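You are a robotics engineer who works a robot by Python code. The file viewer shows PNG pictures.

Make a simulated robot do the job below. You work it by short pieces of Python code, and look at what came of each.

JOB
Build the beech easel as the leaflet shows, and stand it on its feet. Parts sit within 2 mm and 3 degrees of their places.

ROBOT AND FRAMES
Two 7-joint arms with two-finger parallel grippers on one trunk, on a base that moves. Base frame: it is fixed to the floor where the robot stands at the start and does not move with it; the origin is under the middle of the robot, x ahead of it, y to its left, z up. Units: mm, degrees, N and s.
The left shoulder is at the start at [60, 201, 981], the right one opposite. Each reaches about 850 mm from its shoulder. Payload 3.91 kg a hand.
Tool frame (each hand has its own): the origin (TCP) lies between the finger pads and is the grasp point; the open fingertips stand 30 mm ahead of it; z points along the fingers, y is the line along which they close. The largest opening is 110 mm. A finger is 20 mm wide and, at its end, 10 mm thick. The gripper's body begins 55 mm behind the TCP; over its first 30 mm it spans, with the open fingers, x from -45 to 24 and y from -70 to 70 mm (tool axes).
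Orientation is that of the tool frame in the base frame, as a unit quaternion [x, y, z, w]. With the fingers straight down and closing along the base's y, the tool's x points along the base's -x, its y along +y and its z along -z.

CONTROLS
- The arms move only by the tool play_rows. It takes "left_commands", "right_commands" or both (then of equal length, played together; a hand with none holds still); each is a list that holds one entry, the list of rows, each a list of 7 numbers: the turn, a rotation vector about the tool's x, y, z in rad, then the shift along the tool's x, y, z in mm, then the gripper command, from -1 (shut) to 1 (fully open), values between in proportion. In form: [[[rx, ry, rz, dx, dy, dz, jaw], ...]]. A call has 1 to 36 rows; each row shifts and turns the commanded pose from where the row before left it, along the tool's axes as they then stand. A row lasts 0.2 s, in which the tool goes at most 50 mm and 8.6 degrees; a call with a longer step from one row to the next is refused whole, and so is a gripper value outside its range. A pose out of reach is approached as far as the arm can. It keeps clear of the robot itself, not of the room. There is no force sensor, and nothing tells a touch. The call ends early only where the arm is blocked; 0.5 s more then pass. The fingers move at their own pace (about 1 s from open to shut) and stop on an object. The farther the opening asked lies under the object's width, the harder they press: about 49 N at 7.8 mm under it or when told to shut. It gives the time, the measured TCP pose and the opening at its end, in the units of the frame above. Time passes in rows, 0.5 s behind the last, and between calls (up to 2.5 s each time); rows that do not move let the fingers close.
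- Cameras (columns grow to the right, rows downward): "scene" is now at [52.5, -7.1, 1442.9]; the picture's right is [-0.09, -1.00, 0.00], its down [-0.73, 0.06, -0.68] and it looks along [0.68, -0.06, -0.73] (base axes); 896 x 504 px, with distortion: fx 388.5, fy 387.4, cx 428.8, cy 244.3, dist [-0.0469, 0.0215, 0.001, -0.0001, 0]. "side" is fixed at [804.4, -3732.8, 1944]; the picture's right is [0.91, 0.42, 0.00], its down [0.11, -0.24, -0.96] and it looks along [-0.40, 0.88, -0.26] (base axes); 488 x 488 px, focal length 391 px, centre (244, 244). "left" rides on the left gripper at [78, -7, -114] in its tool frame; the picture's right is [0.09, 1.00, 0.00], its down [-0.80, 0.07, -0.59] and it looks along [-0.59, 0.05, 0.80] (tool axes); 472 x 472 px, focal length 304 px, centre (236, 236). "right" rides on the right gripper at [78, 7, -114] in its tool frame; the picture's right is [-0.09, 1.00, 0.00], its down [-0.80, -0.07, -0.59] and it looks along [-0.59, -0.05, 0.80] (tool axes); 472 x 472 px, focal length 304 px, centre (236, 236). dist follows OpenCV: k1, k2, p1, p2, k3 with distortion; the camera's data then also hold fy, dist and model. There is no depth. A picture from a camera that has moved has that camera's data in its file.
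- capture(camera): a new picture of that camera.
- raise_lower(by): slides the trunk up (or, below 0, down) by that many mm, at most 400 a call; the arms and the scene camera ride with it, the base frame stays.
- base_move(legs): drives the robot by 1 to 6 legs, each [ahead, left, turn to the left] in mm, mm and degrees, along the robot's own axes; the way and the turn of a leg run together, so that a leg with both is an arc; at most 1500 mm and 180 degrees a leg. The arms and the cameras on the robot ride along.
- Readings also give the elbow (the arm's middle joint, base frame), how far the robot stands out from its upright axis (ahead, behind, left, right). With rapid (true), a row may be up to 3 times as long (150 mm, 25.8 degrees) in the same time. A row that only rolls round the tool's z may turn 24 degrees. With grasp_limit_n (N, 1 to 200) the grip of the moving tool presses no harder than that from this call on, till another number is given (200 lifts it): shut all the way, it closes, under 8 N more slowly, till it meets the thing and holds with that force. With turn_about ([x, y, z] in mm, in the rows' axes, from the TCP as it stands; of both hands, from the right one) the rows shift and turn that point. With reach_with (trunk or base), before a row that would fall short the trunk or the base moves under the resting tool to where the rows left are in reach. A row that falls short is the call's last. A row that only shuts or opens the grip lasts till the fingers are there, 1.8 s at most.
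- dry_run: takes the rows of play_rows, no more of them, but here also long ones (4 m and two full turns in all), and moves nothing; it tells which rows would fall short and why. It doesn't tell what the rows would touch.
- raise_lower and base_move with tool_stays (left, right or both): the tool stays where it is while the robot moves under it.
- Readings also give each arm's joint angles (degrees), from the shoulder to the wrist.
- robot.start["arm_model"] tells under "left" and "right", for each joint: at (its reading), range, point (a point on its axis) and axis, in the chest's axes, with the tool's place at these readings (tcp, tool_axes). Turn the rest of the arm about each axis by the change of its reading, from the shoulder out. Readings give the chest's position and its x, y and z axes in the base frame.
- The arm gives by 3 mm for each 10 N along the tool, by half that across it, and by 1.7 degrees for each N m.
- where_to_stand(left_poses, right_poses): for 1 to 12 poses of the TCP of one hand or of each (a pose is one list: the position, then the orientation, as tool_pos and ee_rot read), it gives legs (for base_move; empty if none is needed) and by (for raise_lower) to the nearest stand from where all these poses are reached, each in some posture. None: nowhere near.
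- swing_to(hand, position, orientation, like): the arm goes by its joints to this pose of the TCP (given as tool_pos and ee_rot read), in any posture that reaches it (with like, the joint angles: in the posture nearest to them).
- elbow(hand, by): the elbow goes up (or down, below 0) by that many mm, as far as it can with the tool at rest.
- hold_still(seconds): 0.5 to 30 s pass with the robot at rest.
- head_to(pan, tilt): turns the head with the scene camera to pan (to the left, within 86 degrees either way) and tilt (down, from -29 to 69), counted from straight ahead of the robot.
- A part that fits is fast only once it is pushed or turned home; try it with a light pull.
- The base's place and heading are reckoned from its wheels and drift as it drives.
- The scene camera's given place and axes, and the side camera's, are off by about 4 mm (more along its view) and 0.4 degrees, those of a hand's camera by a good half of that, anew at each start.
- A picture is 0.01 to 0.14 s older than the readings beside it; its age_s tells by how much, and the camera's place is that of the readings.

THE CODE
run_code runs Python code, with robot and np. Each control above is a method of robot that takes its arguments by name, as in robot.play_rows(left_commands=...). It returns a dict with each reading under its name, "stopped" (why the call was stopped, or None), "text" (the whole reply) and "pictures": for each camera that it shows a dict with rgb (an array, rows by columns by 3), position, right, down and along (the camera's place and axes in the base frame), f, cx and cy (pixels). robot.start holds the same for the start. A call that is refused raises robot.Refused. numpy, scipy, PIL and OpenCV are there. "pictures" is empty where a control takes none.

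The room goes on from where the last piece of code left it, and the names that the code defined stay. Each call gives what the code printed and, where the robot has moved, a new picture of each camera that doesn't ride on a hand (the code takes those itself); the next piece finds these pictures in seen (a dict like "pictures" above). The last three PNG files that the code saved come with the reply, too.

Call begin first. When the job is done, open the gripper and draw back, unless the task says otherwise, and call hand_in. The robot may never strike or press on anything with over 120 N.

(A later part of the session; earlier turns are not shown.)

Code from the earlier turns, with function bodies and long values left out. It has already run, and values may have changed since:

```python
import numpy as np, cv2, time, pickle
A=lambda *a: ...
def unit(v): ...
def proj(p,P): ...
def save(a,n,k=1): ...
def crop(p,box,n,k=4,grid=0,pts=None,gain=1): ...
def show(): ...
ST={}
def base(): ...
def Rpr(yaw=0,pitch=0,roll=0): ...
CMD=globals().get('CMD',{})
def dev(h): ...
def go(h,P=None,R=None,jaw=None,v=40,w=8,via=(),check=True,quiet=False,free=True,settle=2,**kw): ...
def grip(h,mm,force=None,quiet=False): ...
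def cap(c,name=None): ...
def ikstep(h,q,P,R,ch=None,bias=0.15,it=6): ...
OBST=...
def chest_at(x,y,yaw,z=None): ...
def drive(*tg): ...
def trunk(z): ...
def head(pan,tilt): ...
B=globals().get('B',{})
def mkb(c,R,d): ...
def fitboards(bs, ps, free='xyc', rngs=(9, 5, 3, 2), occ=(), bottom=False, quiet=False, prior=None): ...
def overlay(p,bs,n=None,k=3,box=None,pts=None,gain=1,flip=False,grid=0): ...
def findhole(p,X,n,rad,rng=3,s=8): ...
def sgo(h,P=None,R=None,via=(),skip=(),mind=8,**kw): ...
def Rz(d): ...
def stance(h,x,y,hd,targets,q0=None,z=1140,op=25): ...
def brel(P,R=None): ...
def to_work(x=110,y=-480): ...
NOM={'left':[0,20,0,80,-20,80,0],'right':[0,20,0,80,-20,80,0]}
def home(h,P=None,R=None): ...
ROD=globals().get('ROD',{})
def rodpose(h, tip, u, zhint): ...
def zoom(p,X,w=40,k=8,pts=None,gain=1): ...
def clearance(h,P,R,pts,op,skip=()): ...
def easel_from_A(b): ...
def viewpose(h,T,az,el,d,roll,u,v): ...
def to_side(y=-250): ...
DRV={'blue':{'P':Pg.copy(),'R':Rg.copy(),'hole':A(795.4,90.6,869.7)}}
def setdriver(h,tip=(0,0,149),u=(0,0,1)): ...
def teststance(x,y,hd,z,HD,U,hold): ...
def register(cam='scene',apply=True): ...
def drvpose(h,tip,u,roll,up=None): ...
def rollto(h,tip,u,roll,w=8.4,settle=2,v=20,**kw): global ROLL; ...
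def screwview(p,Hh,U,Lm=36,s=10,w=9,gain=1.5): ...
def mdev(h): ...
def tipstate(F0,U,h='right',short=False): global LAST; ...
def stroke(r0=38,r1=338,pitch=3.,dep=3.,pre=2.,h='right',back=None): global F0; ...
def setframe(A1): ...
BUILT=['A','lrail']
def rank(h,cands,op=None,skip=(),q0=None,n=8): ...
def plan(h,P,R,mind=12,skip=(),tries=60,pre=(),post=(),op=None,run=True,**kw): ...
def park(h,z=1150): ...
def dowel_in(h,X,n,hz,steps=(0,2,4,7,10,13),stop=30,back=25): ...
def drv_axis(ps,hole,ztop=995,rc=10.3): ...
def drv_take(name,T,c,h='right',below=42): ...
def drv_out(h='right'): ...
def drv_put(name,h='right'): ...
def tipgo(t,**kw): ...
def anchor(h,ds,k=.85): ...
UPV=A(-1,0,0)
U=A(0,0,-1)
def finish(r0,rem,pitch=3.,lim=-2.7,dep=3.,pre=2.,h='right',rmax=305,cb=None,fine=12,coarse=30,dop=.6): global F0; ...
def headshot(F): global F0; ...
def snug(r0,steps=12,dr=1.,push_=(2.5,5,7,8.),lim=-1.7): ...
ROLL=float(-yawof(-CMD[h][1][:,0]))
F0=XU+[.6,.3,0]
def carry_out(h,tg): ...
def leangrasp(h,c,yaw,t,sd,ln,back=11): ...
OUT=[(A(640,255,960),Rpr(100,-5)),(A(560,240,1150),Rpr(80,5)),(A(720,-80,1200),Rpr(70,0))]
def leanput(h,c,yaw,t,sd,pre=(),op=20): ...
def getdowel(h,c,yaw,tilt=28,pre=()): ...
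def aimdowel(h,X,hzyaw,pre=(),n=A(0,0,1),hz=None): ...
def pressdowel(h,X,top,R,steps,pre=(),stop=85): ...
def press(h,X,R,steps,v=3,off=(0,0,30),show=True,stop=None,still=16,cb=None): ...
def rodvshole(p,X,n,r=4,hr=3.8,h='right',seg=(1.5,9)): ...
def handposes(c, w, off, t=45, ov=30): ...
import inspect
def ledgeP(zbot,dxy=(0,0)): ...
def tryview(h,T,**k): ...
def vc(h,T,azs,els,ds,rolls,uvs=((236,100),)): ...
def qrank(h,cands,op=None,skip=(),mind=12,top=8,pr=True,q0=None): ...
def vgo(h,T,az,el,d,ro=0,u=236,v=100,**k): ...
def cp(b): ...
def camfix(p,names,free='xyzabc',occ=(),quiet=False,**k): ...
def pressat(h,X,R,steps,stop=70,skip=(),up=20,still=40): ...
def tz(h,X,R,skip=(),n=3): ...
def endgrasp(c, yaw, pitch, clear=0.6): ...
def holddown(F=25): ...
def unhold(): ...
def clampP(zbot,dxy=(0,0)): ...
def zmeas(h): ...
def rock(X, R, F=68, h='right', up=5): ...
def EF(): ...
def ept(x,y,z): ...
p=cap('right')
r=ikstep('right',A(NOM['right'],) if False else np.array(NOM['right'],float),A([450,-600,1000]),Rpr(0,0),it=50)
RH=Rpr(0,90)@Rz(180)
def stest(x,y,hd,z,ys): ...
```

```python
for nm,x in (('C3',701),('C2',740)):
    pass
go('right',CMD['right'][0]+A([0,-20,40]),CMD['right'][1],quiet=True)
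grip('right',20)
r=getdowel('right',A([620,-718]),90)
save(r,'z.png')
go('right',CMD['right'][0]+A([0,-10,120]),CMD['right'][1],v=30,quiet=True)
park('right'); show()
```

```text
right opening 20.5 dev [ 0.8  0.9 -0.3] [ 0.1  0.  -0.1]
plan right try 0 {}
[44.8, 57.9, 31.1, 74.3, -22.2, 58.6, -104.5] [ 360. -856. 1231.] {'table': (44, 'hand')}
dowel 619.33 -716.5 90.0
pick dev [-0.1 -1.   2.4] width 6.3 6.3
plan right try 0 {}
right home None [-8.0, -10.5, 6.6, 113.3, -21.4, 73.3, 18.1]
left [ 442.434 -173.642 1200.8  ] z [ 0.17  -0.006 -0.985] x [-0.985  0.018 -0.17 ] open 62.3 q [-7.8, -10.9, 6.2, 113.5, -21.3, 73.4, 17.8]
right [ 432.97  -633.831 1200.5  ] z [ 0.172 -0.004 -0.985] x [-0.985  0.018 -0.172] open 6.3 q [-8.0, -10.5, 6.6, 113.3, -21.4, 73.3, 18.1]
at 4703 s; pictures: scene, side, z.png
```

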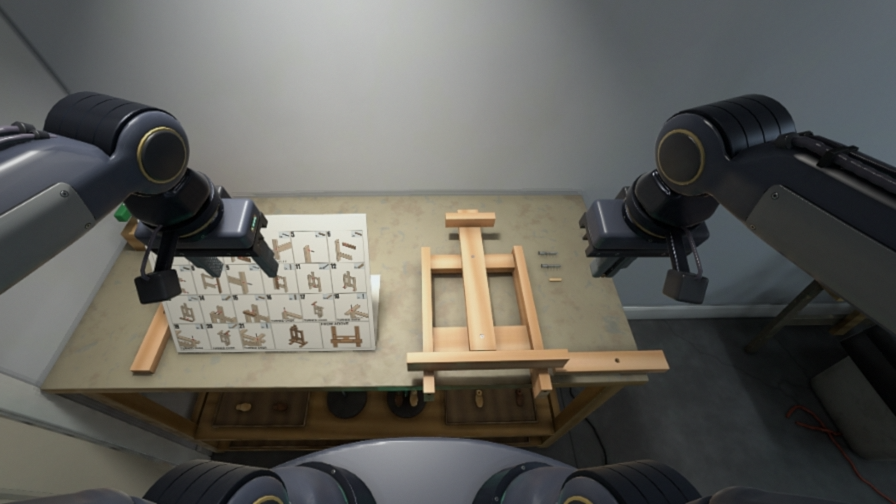

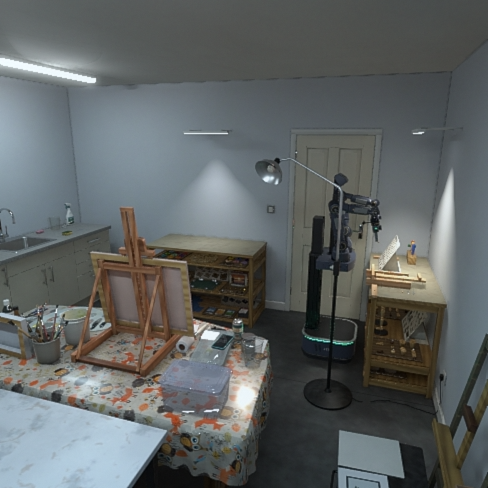

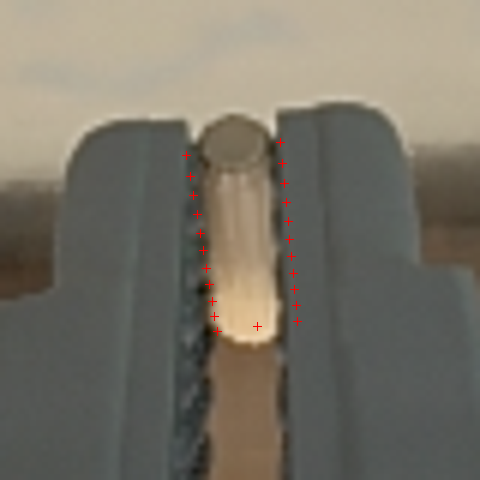

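```python
ps=cap('side')
pts=[A([-150+380*np.cos(a),-77+380*np.sin(a),0]) for a in np.linspace(0,2*np.pi,40)]
pts+=[A([-595,y,z]) for y in (-168,0,300) for z in (0,400,800)]
crop(ps,(140,200,460,420),'o.png',k=4,pts=pts,gain=1.6)
head(80,55); p=cap('scene'); save(p['rgb'],'o2.png'); head(0,52)
print(ST['stands out'])
```

```text
Traceback (most recent call last):
  File "code405", line 4, in <module>
    crop(ps,(140,200,460,420),'o.png',k=4,pts=pts,gain=1.6)
    ~~~~^^^^^^^^^^^^^^^^^^^^^^^^^^^^^^^^^^^^^^^^^^^^^^^^^^^
ValueError: too many values to unpack (expected 2)
at 4703 s; pictures: none, as the robot has not moved
```

```python
import cv2
im=cv2.resize(np.ascontiguousarray(ps['rgb'][200:420,140:460]),None,fx=4,fy=4,interpolation=cv2.INTER_CUBIC)
im=np.clip(im*1.6,0,255).astype(np.uint8)
for X in pts:
    u,v=np.ravel(proj(ps,X))[:2]; cv2.circle(im,(int((u-140)*4),int((v-200)*4)),2,(255,0,0),-1)
save(im,'o.png')
head(80,55); p=cap('scene'); save(p['rgb'],'o2.png'); head(0,52)
print(ST['stands out'])
```

```text
[364.0, 287.0, 392.0, 392.0]
at 4707 s; pictures: scene, side, o.png, o2.png
```

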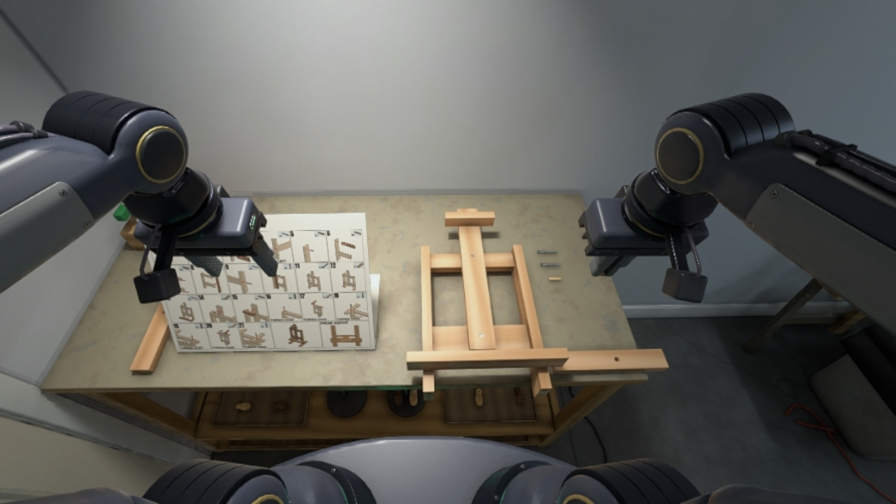

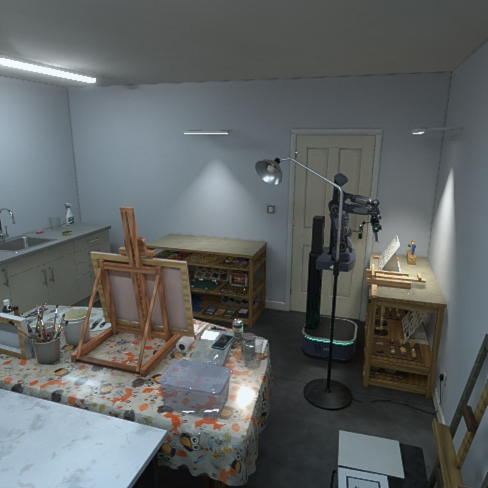

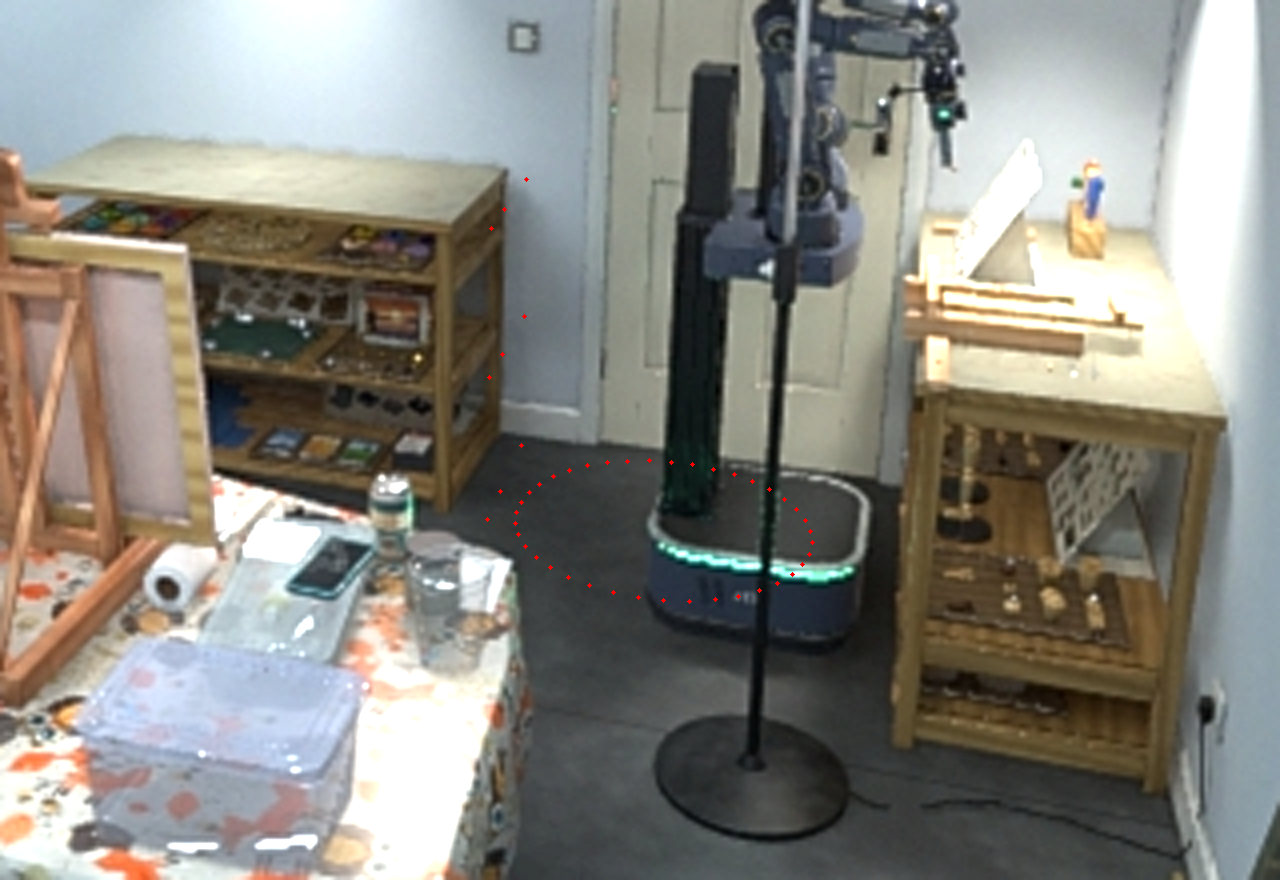

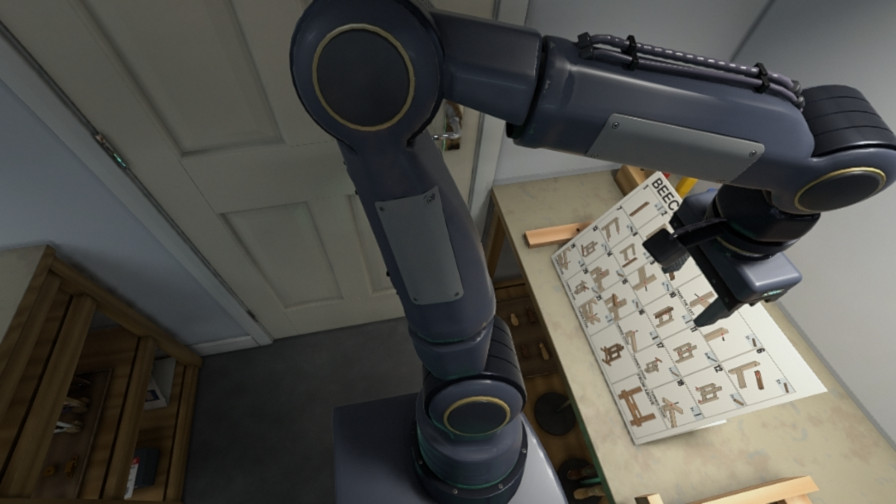

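```python
print(OBST['lamp'])
OBST['shelf']=(A([-1200.,130,430]),np.eye(3),A([540.,280,430]))
r=drive((-60,-330,-8),(-150,-77,-52))
print(base())
trunk(1020)
head(55,42)
p=cap('scene'); save(p['rgb'],'o.png')
show()
```

```text
(array([  166., -1055.,   900.]), array([[1., 0., 0.],
       [0., 1., 0.],
       [0., 0., 1.]]), array([ 20.,  20., 900.]))
base (array([-153. ,  -75.2]), np.float64(-51.39), 1132.2)
(array([-153. ,  -75.2]), np.float64(-51.39), 1132.2)
left [ 234.725 -185.913 1088.1  ] z [ 0.109 -0.133 -0.985] x [-0.618  0.767 -0.172] open 62.3 q [-7.8, -11.1, 6.4, 113.5, -21.4, 73.4, 18.0]
right [-123.235 -477.406 1087.5  ] z [ 0.107 -0.132 -0.985] x [-0.62   0.766 -0.17 ] open 6.3 q [-7.9, -10.4, 6.7, 113.2, -21.4, 73.3, 18.1]
at 4719 s; pictures: scene, side, o.png
```

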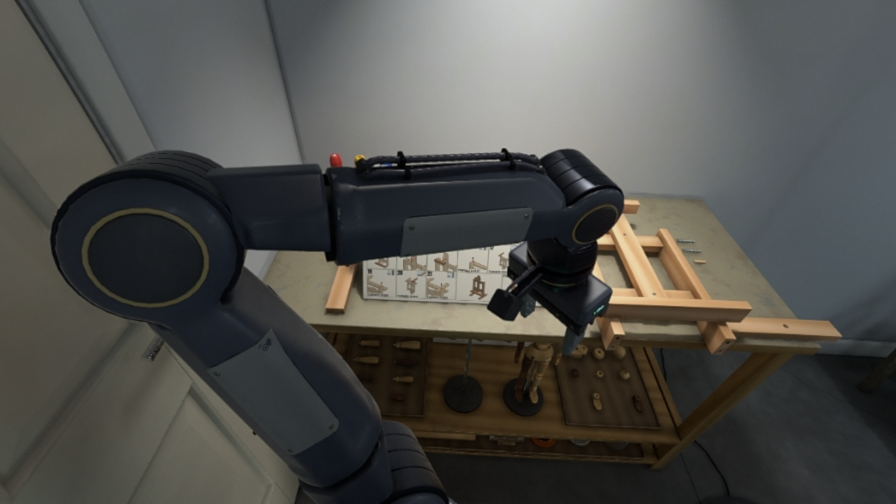

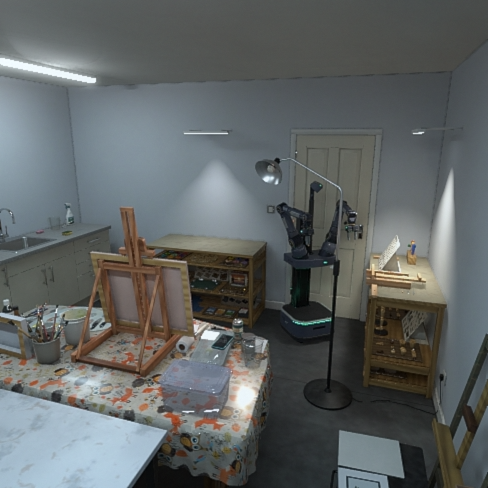

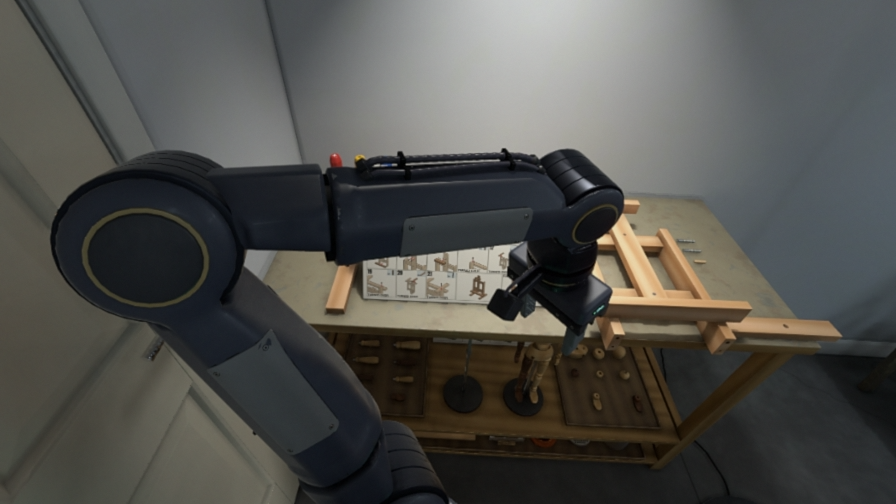

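```python
P,R=viewpose('left',A([560,-130,925]),-10,35,370,0,236,130)
print(P,R[:,2])
plan('left',P,R,mind=25)
r=register('left'); print(r if r is None or np.size(r)<20 else type(r))
print(base())
p=cap('left'); overlay(p,[B[n] for n in BUILT],'o.png',k=2)
ps=cap('scene'); overlay(ps,[B[n] for n in BUILT]+[B['f1']],'o2.png',k=3,box=(560,170,860,380))
```

```text
[ 391.758  -96.363 1094.726] [ 0.598 -0.133 -0.79 ]
plan left try 0 {}
register n 219 shift [ 2.54 -4.77 -0.84] med res 0.18
register n 211 shift [-0.  0. -0.] med res 0.16
None
(array([-150.5,  -80. ]), np.float64(-52.22), 1020.1)
at 4721 s; pictures: scene, side, o.png, o2.png
```

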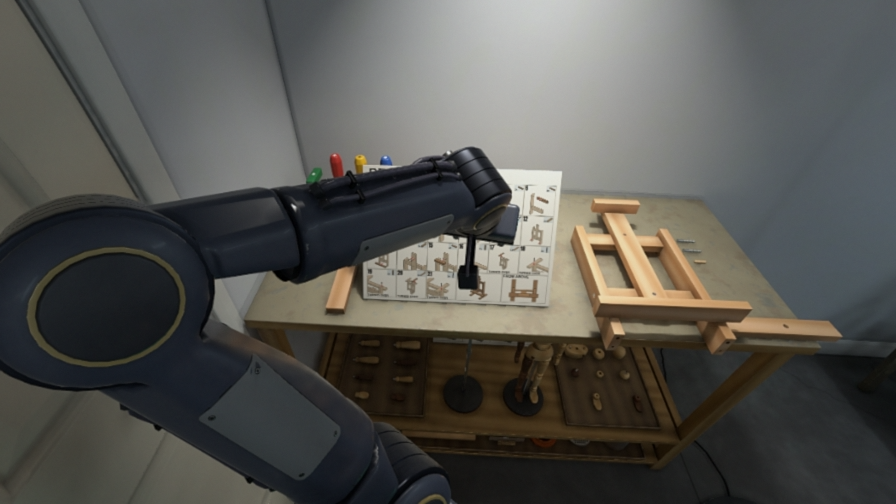

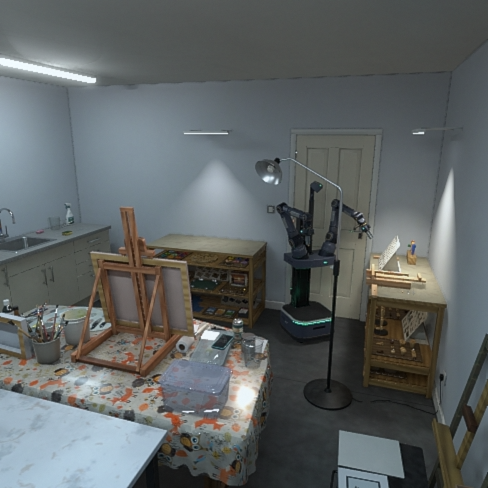

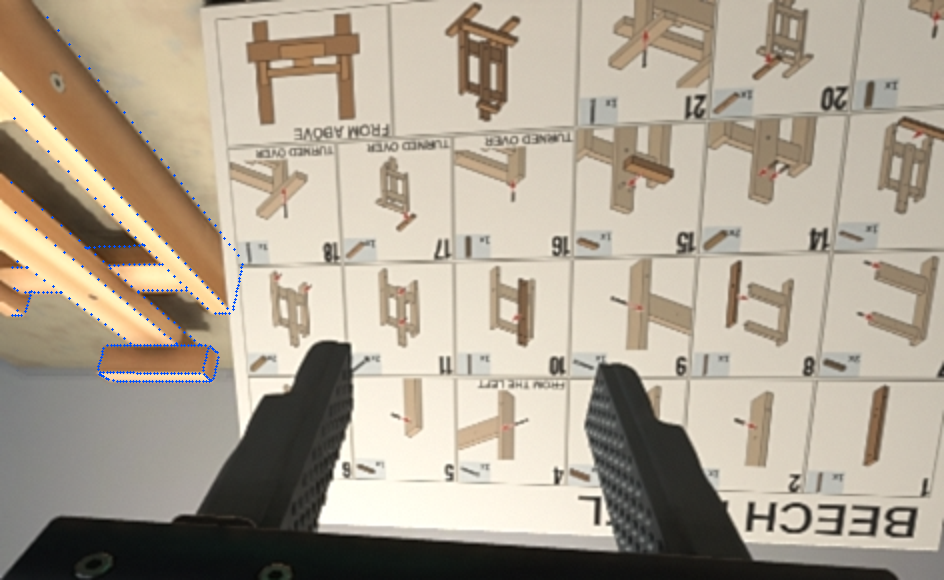

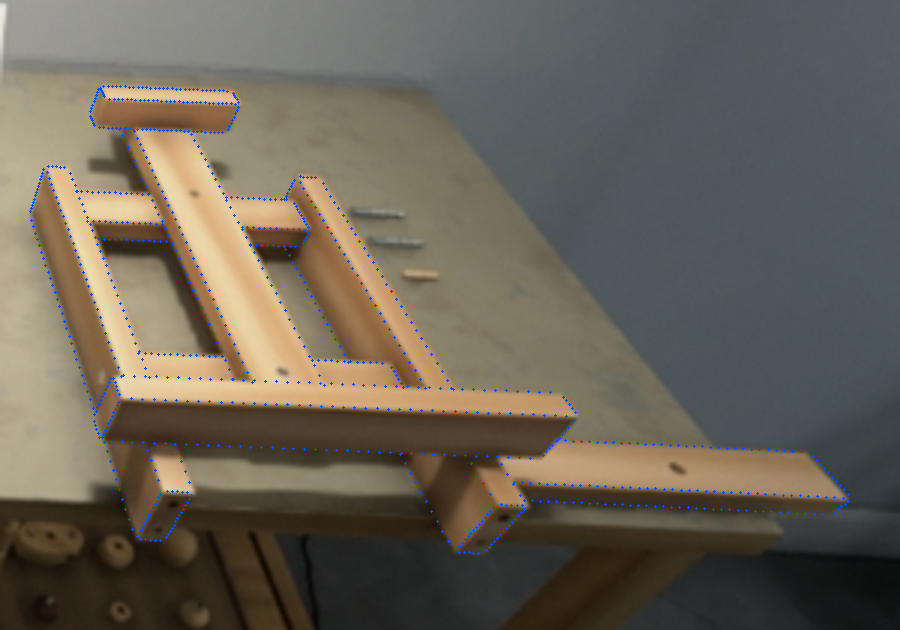

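```python
def holdpose(n,Z=160,pt=10):
    o,R=EF(); X=ept(-10 if n=='A' else 209.3,-15,Z)
    yw=np.degrees(np.arctan2(R[1,2],R[0,2]))
    return X,Rpr(yw,pt)
def lhover(n):
    X,Rh=holdpose(n)
    grip('left',44,quiet=True)
    plan('left',X+A([-15,0,130]),Rh,op=44)
    anchor('left',[mdev('left')],0.7)
    p=cap('left'); r=fitboards([cp(B[k]) for k in BUILT],[p],free='xyc')
    overlay(p,r,'o.png',k=2); return r
r=lhover('A'); print(EF()[0], easel_from_A(r[0])[0]); show()
```

```text
plan left try 0 {}
fit xyc [ 0.43 -0.87 -0.01] n 188 inl 0.99 c [ 554.6 -410.8  827.7] d [339.4  56.   20. ] ax [ 1.    -0.001  0.001]
[ 384.201 -419.792  827.553] [ 384.635 -420.643  827.553]
left [ 529.261 -410.441  974.1  ] z [ 0.172  0.    -0.985] x [-0.985 -0.005 -0.172] open 44.3 q [5.8, 57.2, 5.5, 33.0, -32.1, 82.5, 50.4]
right [-126.56  -482.467 1087.5  ] z [ 0.105 -0.134 -0.985] x [-0.609  0.775 -0.17 ] open 6.3 q [-8.0, -10.7, 6.8, 113.4, -21.4, 73.4, 18.1]
at 4725 s; pictures: scene, side, o.png
```

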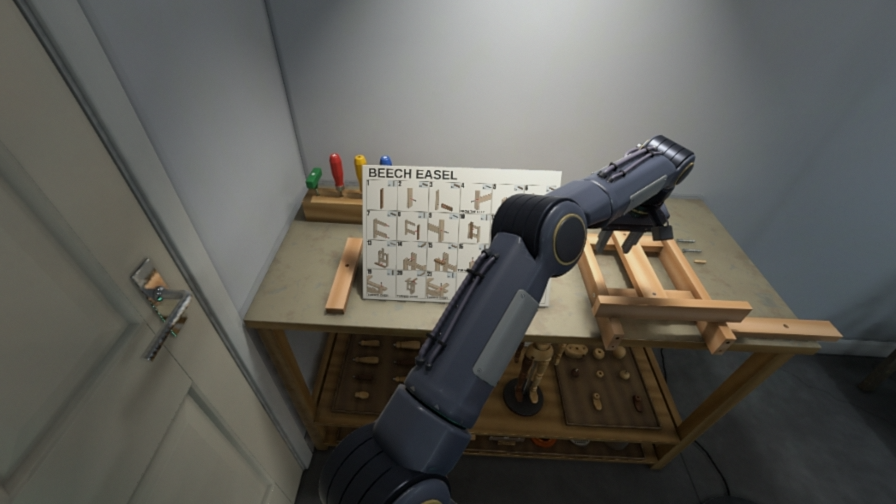

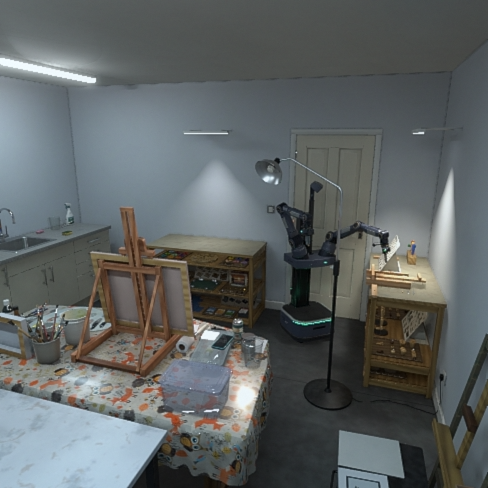

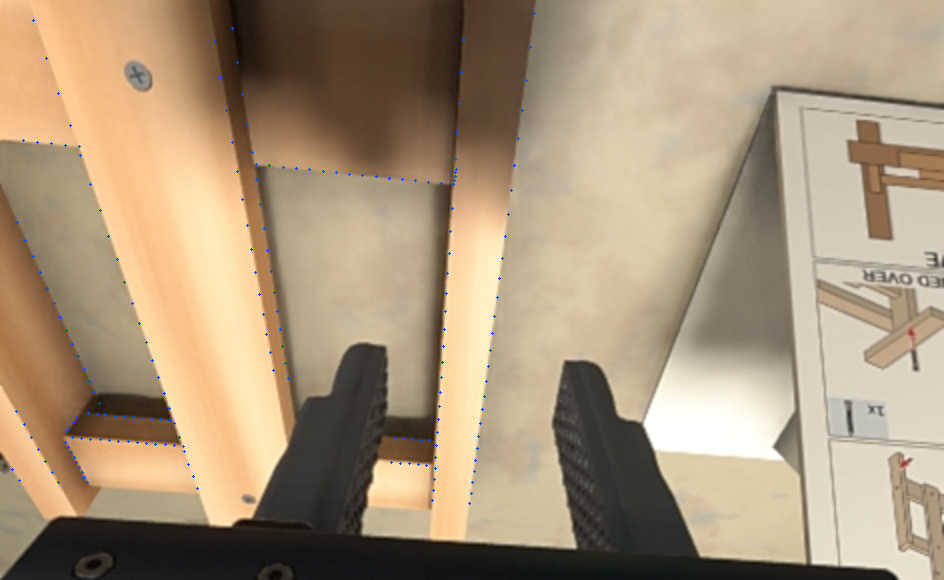

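```python
setframe(r[0])
def lhold(n):
    X,Rh=holdpose(n)
    sgo('left',X-Rh[:,2]*50,Rh,v=25,mind=5,quiet=True,skip=(n,))
    sgo('left',X,Rh,v=12,mind=3,skip=(n,))
    grip('left',0,force=200)
    return X,Rh
XL,RL=lhold('A')
Xe=ept(-10,-15,0); print(Xe)
ux=EF()[1][:,2].copy(); ux[2]=0; ux=unit(ux)
Pi,Ri=rodpose('right',Xe-ux*5,ux,A([0,0,-1.])); print(Pi,Ri)
Pv=Pi-ux*45+A([0,0,25])
rank('right',[('in',Pi,Ri),('v',Pv,Ri)],op=7)
plan('right',Pv,Ri,op=7)
anchor('right',[mdev('right')],0.7)
p=cap('right'); overlay(p,[B['A'],B['ledge']],'o.png',k=2,pts=[Xe,ept(-10,15,0)]); show()
```

```text
left at [ 543.6 -410.   844. ] err [-1.   0.9  1.3] rot [-0.  -0.1 -0.1] open 44.3 elb [ 310. -181. 1131.] 
left opening 20.0 dev [-0.5  0.5  0.5] [-0.2 -0.2 -0.1]
[ 384.633 -410.662  842.566]
[ 344.378 -410.621  869.749] [[-0.883  0.001  0.469]
 [ 0.001  1.    -0.   ]
 [-0.469  0.    -0.883]]
right in 0.0 {'A': (18, 'hand'), 'ledge': (58, 'hand'), 'ohand': (63, 'hand')} [-32, 66, 5, 67, -21, 33, -5] [-24, -394, 1203]
right v 0.0 {'A': (65, 'hand'), 'oarm': (99, 'hand'), 'ledge': (102, 'hand')} [-31, 57, 5, 79, -22, 30, -4] [-61, -399, 1242]
plan right try 0 {}
left [ 543.076 -411.099  843.   ] z [ 0.177 -0.007 -0.984] x [-0.984  0.002 -0.177] open 20.0 q [10.4, 65.3, 3.6, 39.2, -32.2, 66.9, 52.1]
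right [ 299.281 -407.389  895.2  ] z [ 0.472  0.001 -0.882] x [-0.882 -0.    -0.472] open 6.3 q [-23.3, 58.4, 17.8, 79.4, -41.1, 33.5, 8.5]
at 4734 s; pictures: scene, side, o.png
```

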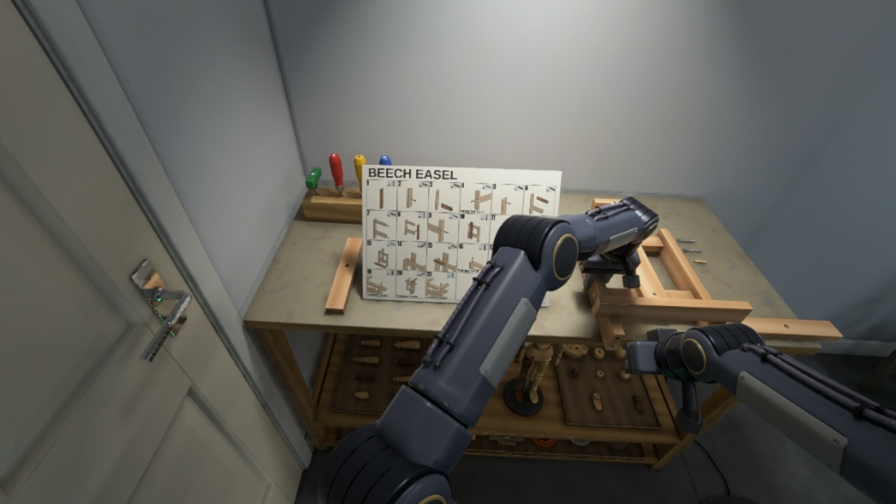

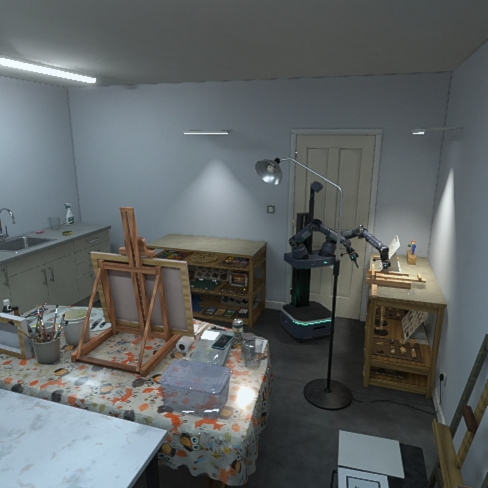

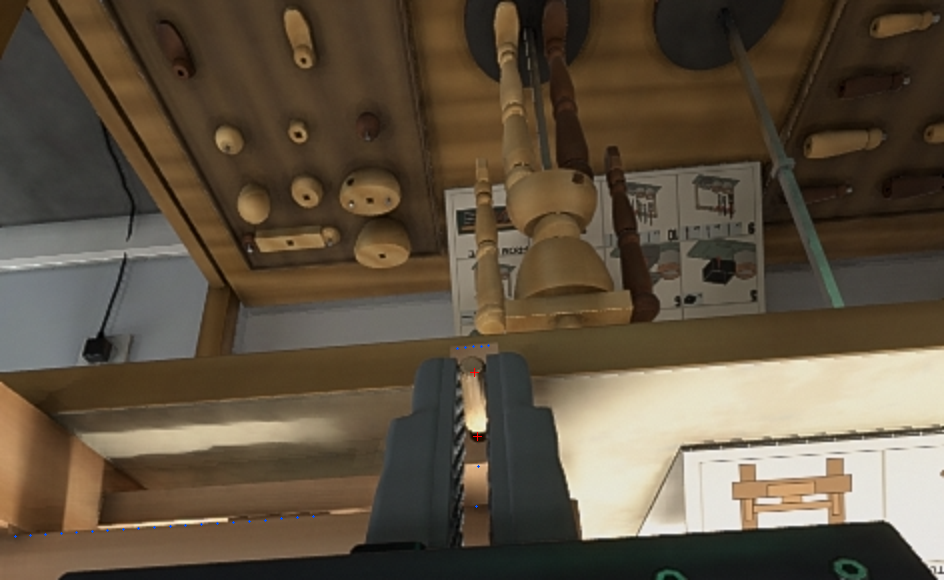

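```python
def endhole(X,Ri,Pi,rad=3.8,offs=((-22,0,42),(-30,-32,-5),(-30,32,-5)),h='right',nrm=None):
    nrm=-ux if nrm is None else nrm
    rs=[];zs=[]
    for o in offs:
        sgo(h,Pi+A(o,)*1.0,Ri,v=25,quiet=True,mind=6)
        anchor(h,[mdev(h)],0.5)
        p=cap(h); r=findhole(p,X,nrm,rad,rng=4); rs.append((p,r[0])); print('  ',o,r[0].round(2),r[1],round(r[2],2))
        zs.append(zoom(p,X,w=30,k=6,pts=[r[0]]))
    save(np.hstack(zs),'z.png')
    M=np.zeros((3,3)); v=np.zeros(3)
    for p,Y in rs:
        c=A(p['position']); d=unit(Y-c); Q=np.eye(3)-np.outer(d,d); M+=Q; v+=Q@c
    w=0.3; M+=w*np.outer(nrm,nrm); v+=w*nrm*(nrm@X)
    Y=np.linalg.solve(M,v); print('hole',Y.round(2)); return Y,rs
Y,rs=endhole(Xe,Ri,Pi)
```

```text
(-22, 0, 42) [ 384.63 -412.91  843.57] 4.4 0.12
   (-30, -32, -5) [ 384.63 -411.04  842.32] 3.6 0.4
   (-30, 32, -5) [ 384.63 -414.66  838.82] 3.4 0.06
hole [ 383.97 -412.76  841.87]
at 4737 s; pictures: scene, side, z.png
```

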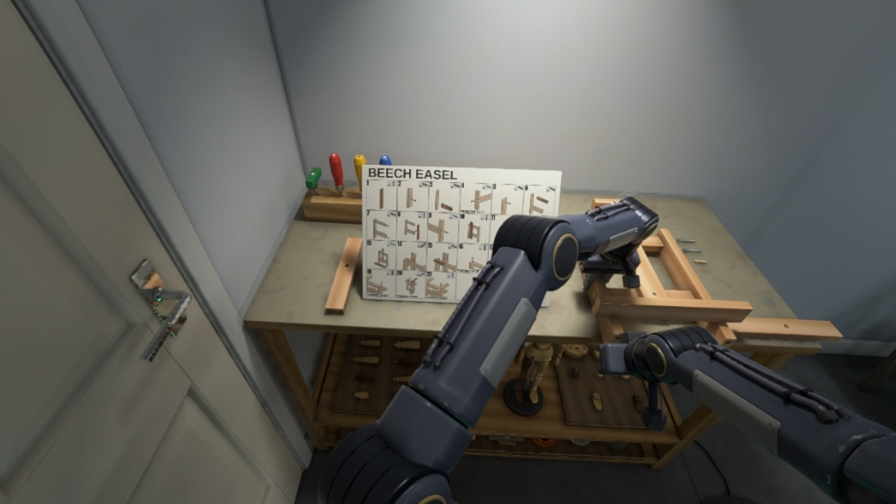

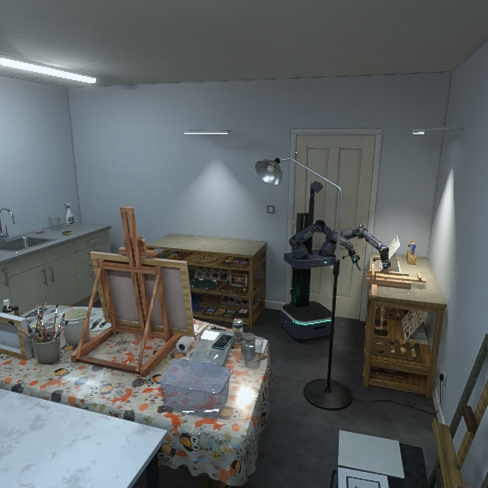

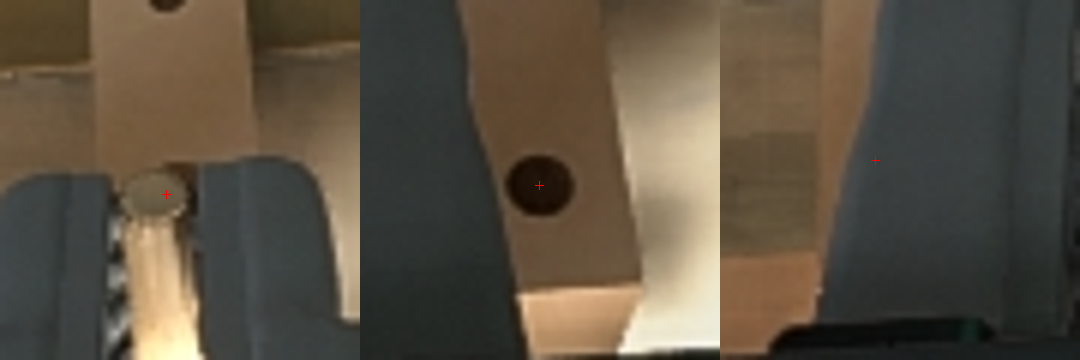

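```python
OFFS=((-20,48,10),(-8,0,62),(-20,-38,10))
Y,rs=endhole(Xe,Ri,Pi,offs=OFFS)
```

```text
(-20, 48, 10) [ 384.63 -410.29  842.44] 3.4 0.42
   (-8, 0, 62) [ 384.63 -410.91  842.07] 3.6 0.36
   (-20, -38, 10) [ 384.63 -410.91  842.44] 3.6 0.41
hole [ 384.83 -410.72  842.19]
at 4740 s; pictures: scene, side, z.png
```

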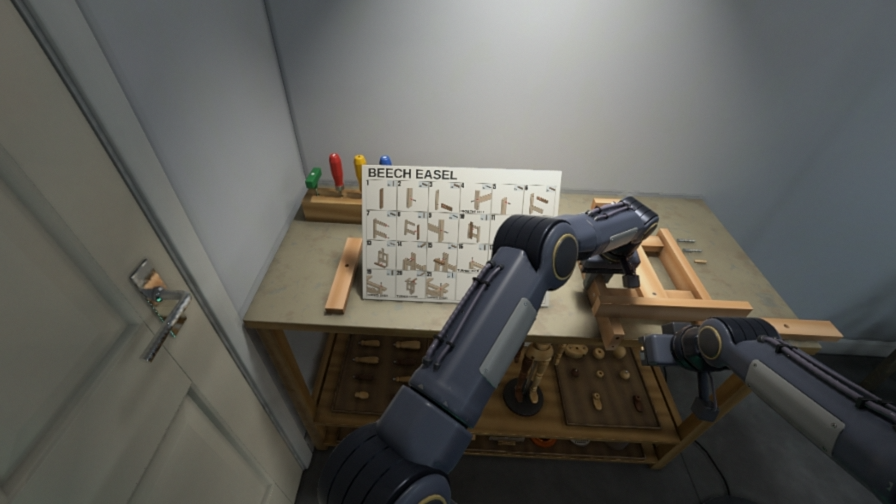

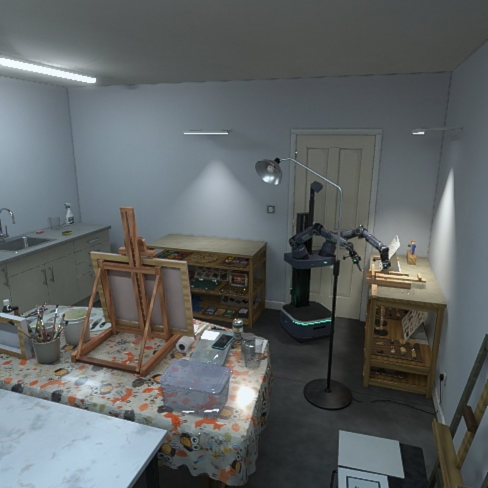

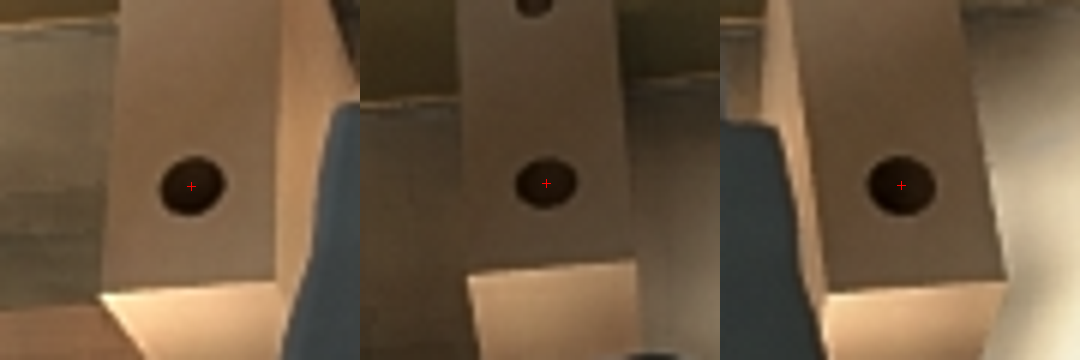

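```python
XeA=A([384.8,-410.7,842.3])
sgo('right',Pi+A([-25,0,0]),Ri,v=25,quiet=True,mind=6)
r=dowel_in('right',XeA,-ux,A([0,0,-1.]),steps=(0,2,4,6,8,10,12,14),stop=26)
p=cap('right'); save(p['rgb'],'o.png',2); print(dev('left'))
```

```text
cmd 0.0 went -0.2 F~1 lat [0.  0.2 0. ] rot [ 0. -0.  0.] 6.3
cmd 2.0 went 2.0 F~-1 lat [0.  0.  0.6] rot [-0.1  0.1  0.1] 6.3
cmd 4.0 went 3.5 F~2 lat [0.  0.6 0.2] rot [ 0.   0.2 -0.1] 6.3
cmd 6.0 went 4.4 F~8 lat [0.  0.5 1. ] rot [ 0.1  0.4 -0. ] 6.3
cmd 8.0 went 6.7 F~7 lat [0.  1.1 0.7] rot [ 0.1  0.4 -0.1] 6.3
cmd 10.0 went 6.7 F~19 lat [0.  0.4 0.8] rot [ 0.   0.5 -0.1] 6.3
cmd 12.0 went 9.1 F~16 lat [-0.  -0.5  0.9] rot [ 0.1  0.7 -0. ] 6.3
cmd 14.0 went 10.0 F~22 lat [0.  0.7 1. ] rot [ 0.   0.8 -0.1] 6.3
went 10.0 dev [-0.4  0.7  1.1] [-0.1  0.4 -0.1]
(array([ 1.6, -1.1,  0.2]), array([-0.5, -0.2, -0.2]))
at 4750 s; pictures: scene, side, o.png
```

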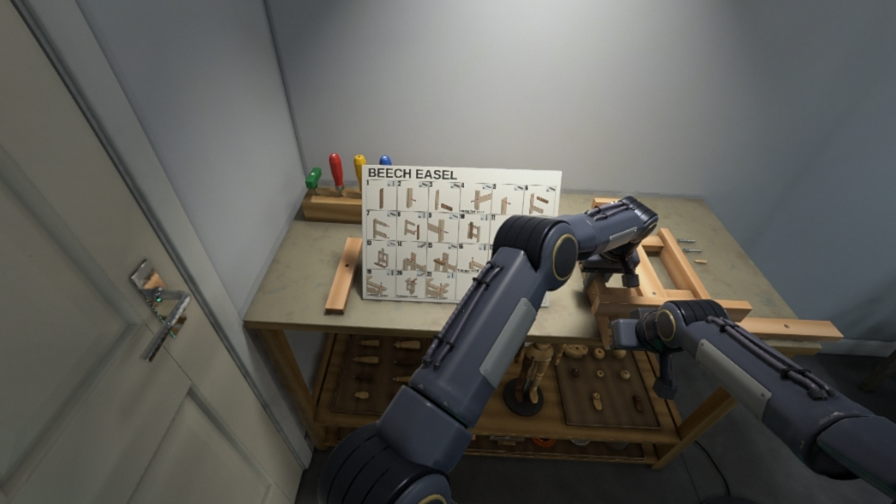

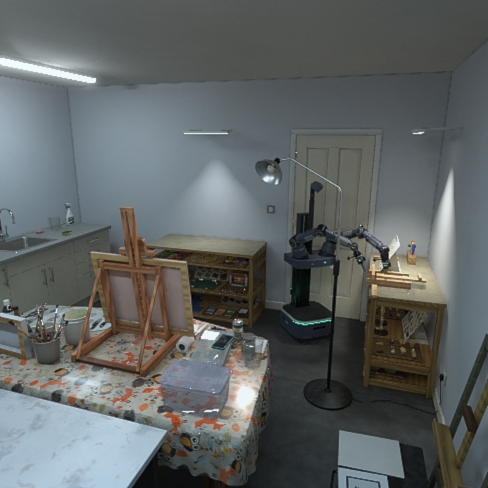

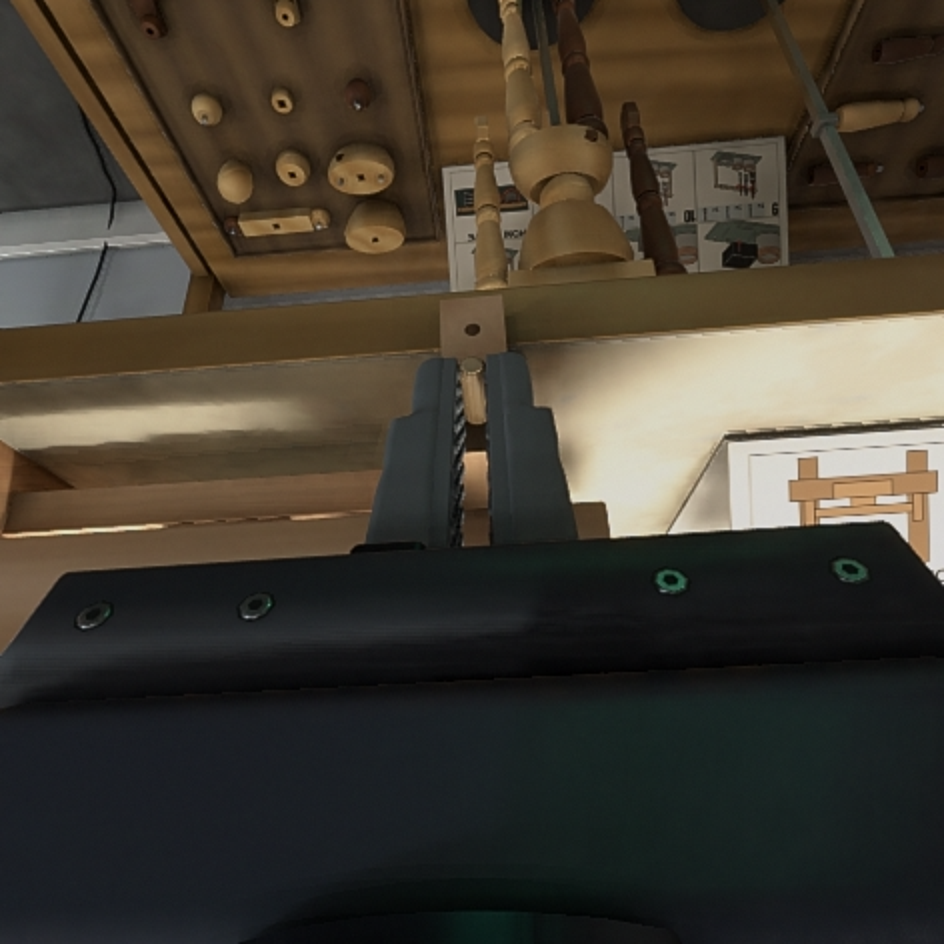

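```python
print([ (j['range']) for j in robot.start['arm_model']['right']['joints']] if 'joints' in robot.start['arm_model']['right'] else robot.start['arm_model']['right'].keys())
grip('right',22)
Pc,Rc=CMD['right'][0].copy(),CMD['right'][1].copy()
go('right',Pc-Rc[:,2]*15,Rc,v=10,quiet=True)
go('right',Pc-Rc[:,2]*15+A([-50,0,10]),Rc,v=20,quiet=True)
p=cap('right'); save(p['rgb'],'o.png',2)
B['dw']=mkb(XeA-ux*11,np.eye(3),A([22.,8,8]))
RP=Rpr(0,90)
plan('right',XeA-ux*(22+30+40),RP,op=22)
anchor('right',[mdev('right')],0.7)
grip('right',50)
p=cap('right'); overlay(p,[B['A'],B['ledge']],'o2.png',k=2,pts=[XeA,XeA-ux*22]); show()
```

```text
dict_keys(['at', 'range', 'point', 'axis', 'slides', 'tcp', 'tool_axes'])
right opening 22.1 dev [1.5 0.1 1.1] [-0.1 -0.   0.1]
plan right try 0 {}
right opening 50.0 dev [ 0.7  0.2 -0.1] [-0.1  0.1 -0.1]
left [ 545.435 -411.542  843.7  ] z [ 0.177 -0.007 -0.984] x [-0.984 -0.    -0.177] open 20.0 q [10.5, 65.4, 3.5, 39.1, -32.2, 66.7, 52.1]
right [ 293.169 -409.6    842.7  ] z [ 1.    -0.006 -0.   ] x [-0.    -0.004 -1.   ] open 50.0 q [-31.5, 78.2, -15.5, 97.5, -25.3, -76.2, 3.3]
at 4757 s; pictures: scene, side, o.png, o2.png
```

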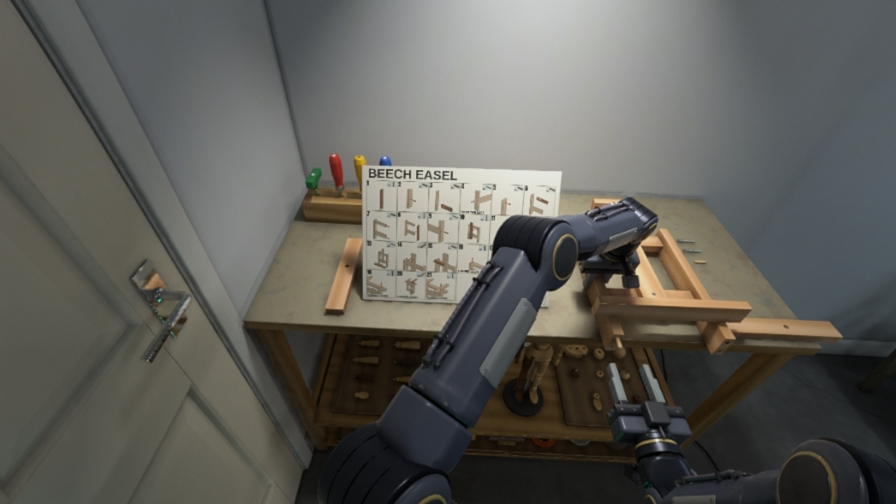

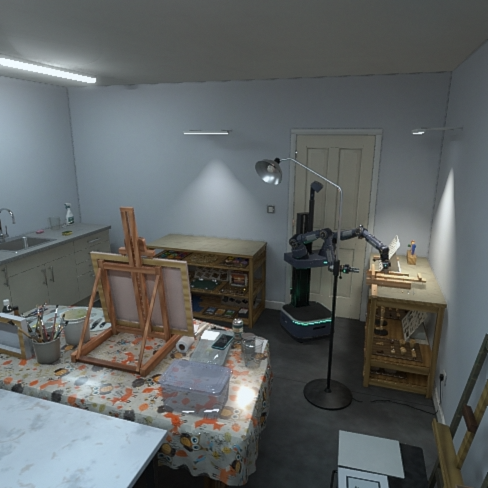

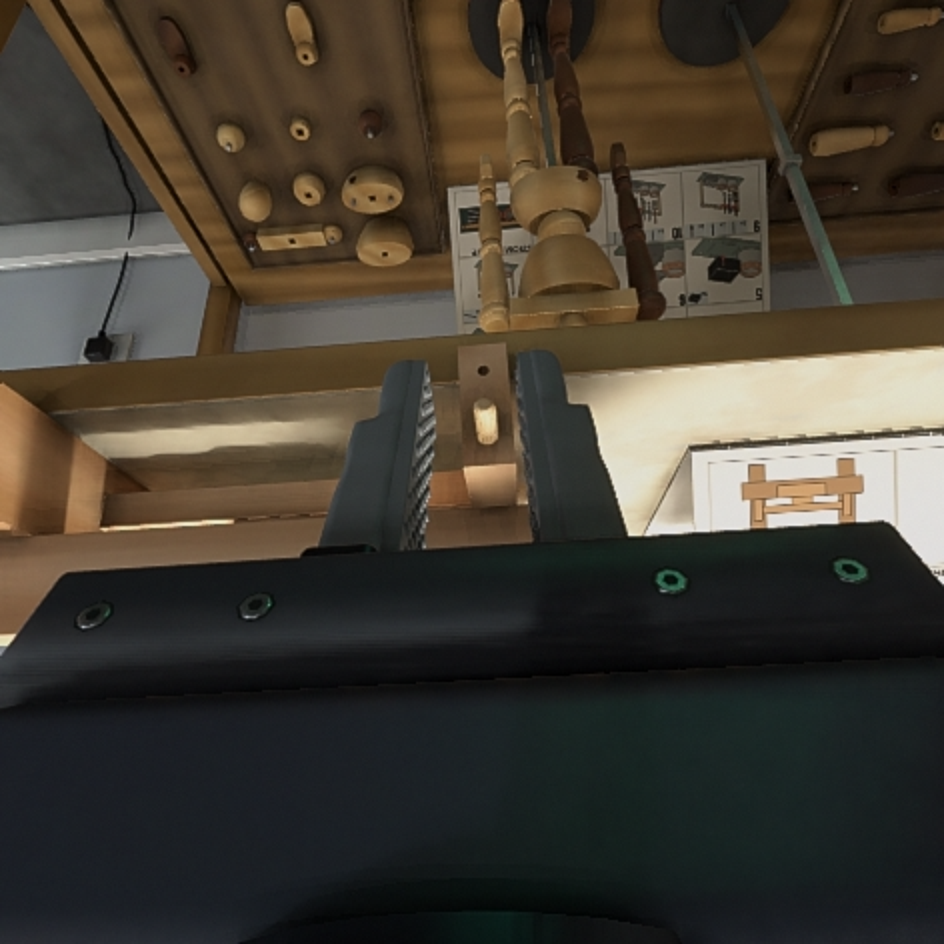

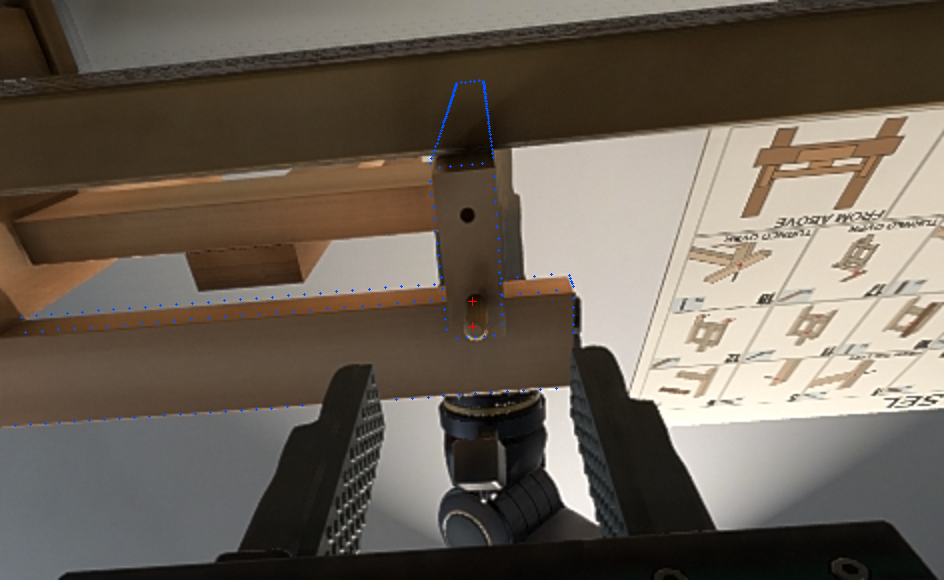

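```python
print(robot.start['arm_model']['right']['range'])
def lpt():
    # point of the left hand at the level of the hole (TCP)
    return zmeas('left')
def hpress(X,R,steps,stop=78,still=0.35):
    # X: expected contact point of the fingertips; pushes along ux
    P=X-R@A([0,0,30.])
    go('right',P-ux*6,R,v=15,quiet=True)
    anchor('right',[mdev('right')],0.5)
    l0=lpt(); out=[]
    for s in steps:
        r=go('right',P+ux*s,R,v=3,quiet=True,free=False)
        m=zmeas('right'); w=(m-P)@ux; dl=lpt()-l0
        F=(s-w)/0.3; out.append((s,w,F,dl@ux))
        print('cmd %.0f went %.1f F~%.0f left %.1f net %.1f lat'%(s,w,F,dl@ux,w-dl@ux),((m-P)-ux*w)[1:].round(1),'Llat',dl[1:].round(1),'Lrot',dev('left')[1])
        if F>stop or (r or {}).get('stopped'): print((r or {}).get('stopped')); break
    go('right',P+ux*(out[-1][1]-out[-1][3]-8),R,v=10,quiet=True,free=False)
    return out
grip('right',0)
r=hpress(XeA-ux*22+A([0,0.7,0.3]),RP,(-2,2,6,10,14,18,22,26,29,32))
```

```text
[[-129.0, 129.0], [-84.0, 118.0], [-147.0, 147.0], [2.0, 152.0], [-164.0, 164.0], [-115.0, 115.0], [-172.0, 172.0]]
right opening 0.0 dev [ 1.7 -0.6 -0.8] [-0.1  0.  -0.1]
cmd -2 went -2.2 F~1 left -0.0 net -2.2 lat [-0.5 -1.4] Llat [ 0. -0.] Lrot [-0.4 -0.2  0. ]
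cmd 2 went -0.4 F~8 left 0.0 net -0.4 lat [-0.2 -0.3] Llat [-0. -0.] Lrot [-0.4 -0.2  0. ]
cmd 6 went 0.8 F~17 left 2.0 net -1.2 lat [ 0.3 -2.3] Llat [-0.4 -0.8] Lrot [-0.6 -0.3 -0.3]
cmd 10 went 3.9 F~20 left 2.6 net 1.2 lat [-0.4 -1.7] Llat [-0.5 -0.5] Lrot [-0.6 -0.3 -0.5]
cmd 14 went 6.0 F~27 left 3.1 net 3.0 lat [ 0.8 -1.1] Llat [-0.7 -1. ] Lrot [-0.6 -0.3 -0.3]
cmd 18 went 10.0 F~27 left 5.2 net 4.9 lat [-0.  -1.1] Llat [-0.6 -0.6] Lrot [-0.6 -0.4 -0.2]
cmd 22 went 12.3 F~32 left 6.4 net 5.9 lat [ 0.2 -1.7] Llat [-0.2 -0.9] Lrot [-0.5 -0.4  0. ]
cmd 26 went 14.7 F~38 left 7.7 net 7.0 lat [-0.  -2.5] Llat [ 1.3 -0.4] Lrot [-0.5 -0.5  0.2]
cmd 29 went 18.6 F~35 left 10.0 net 8.6 lat [ 0.6 -0.5] Llat [ 1.8 -1.2] Lrot [-0.6 -0.6  0.5]
cmd 32 went 19.5 F~42 left 10.2 net 9.3 lat [ 0.5 -1.2] Llat [ 1.8 -1.2] Lrot [-0.6 -0.6  0.5]
at 4770 s; pictures: scene, side
```

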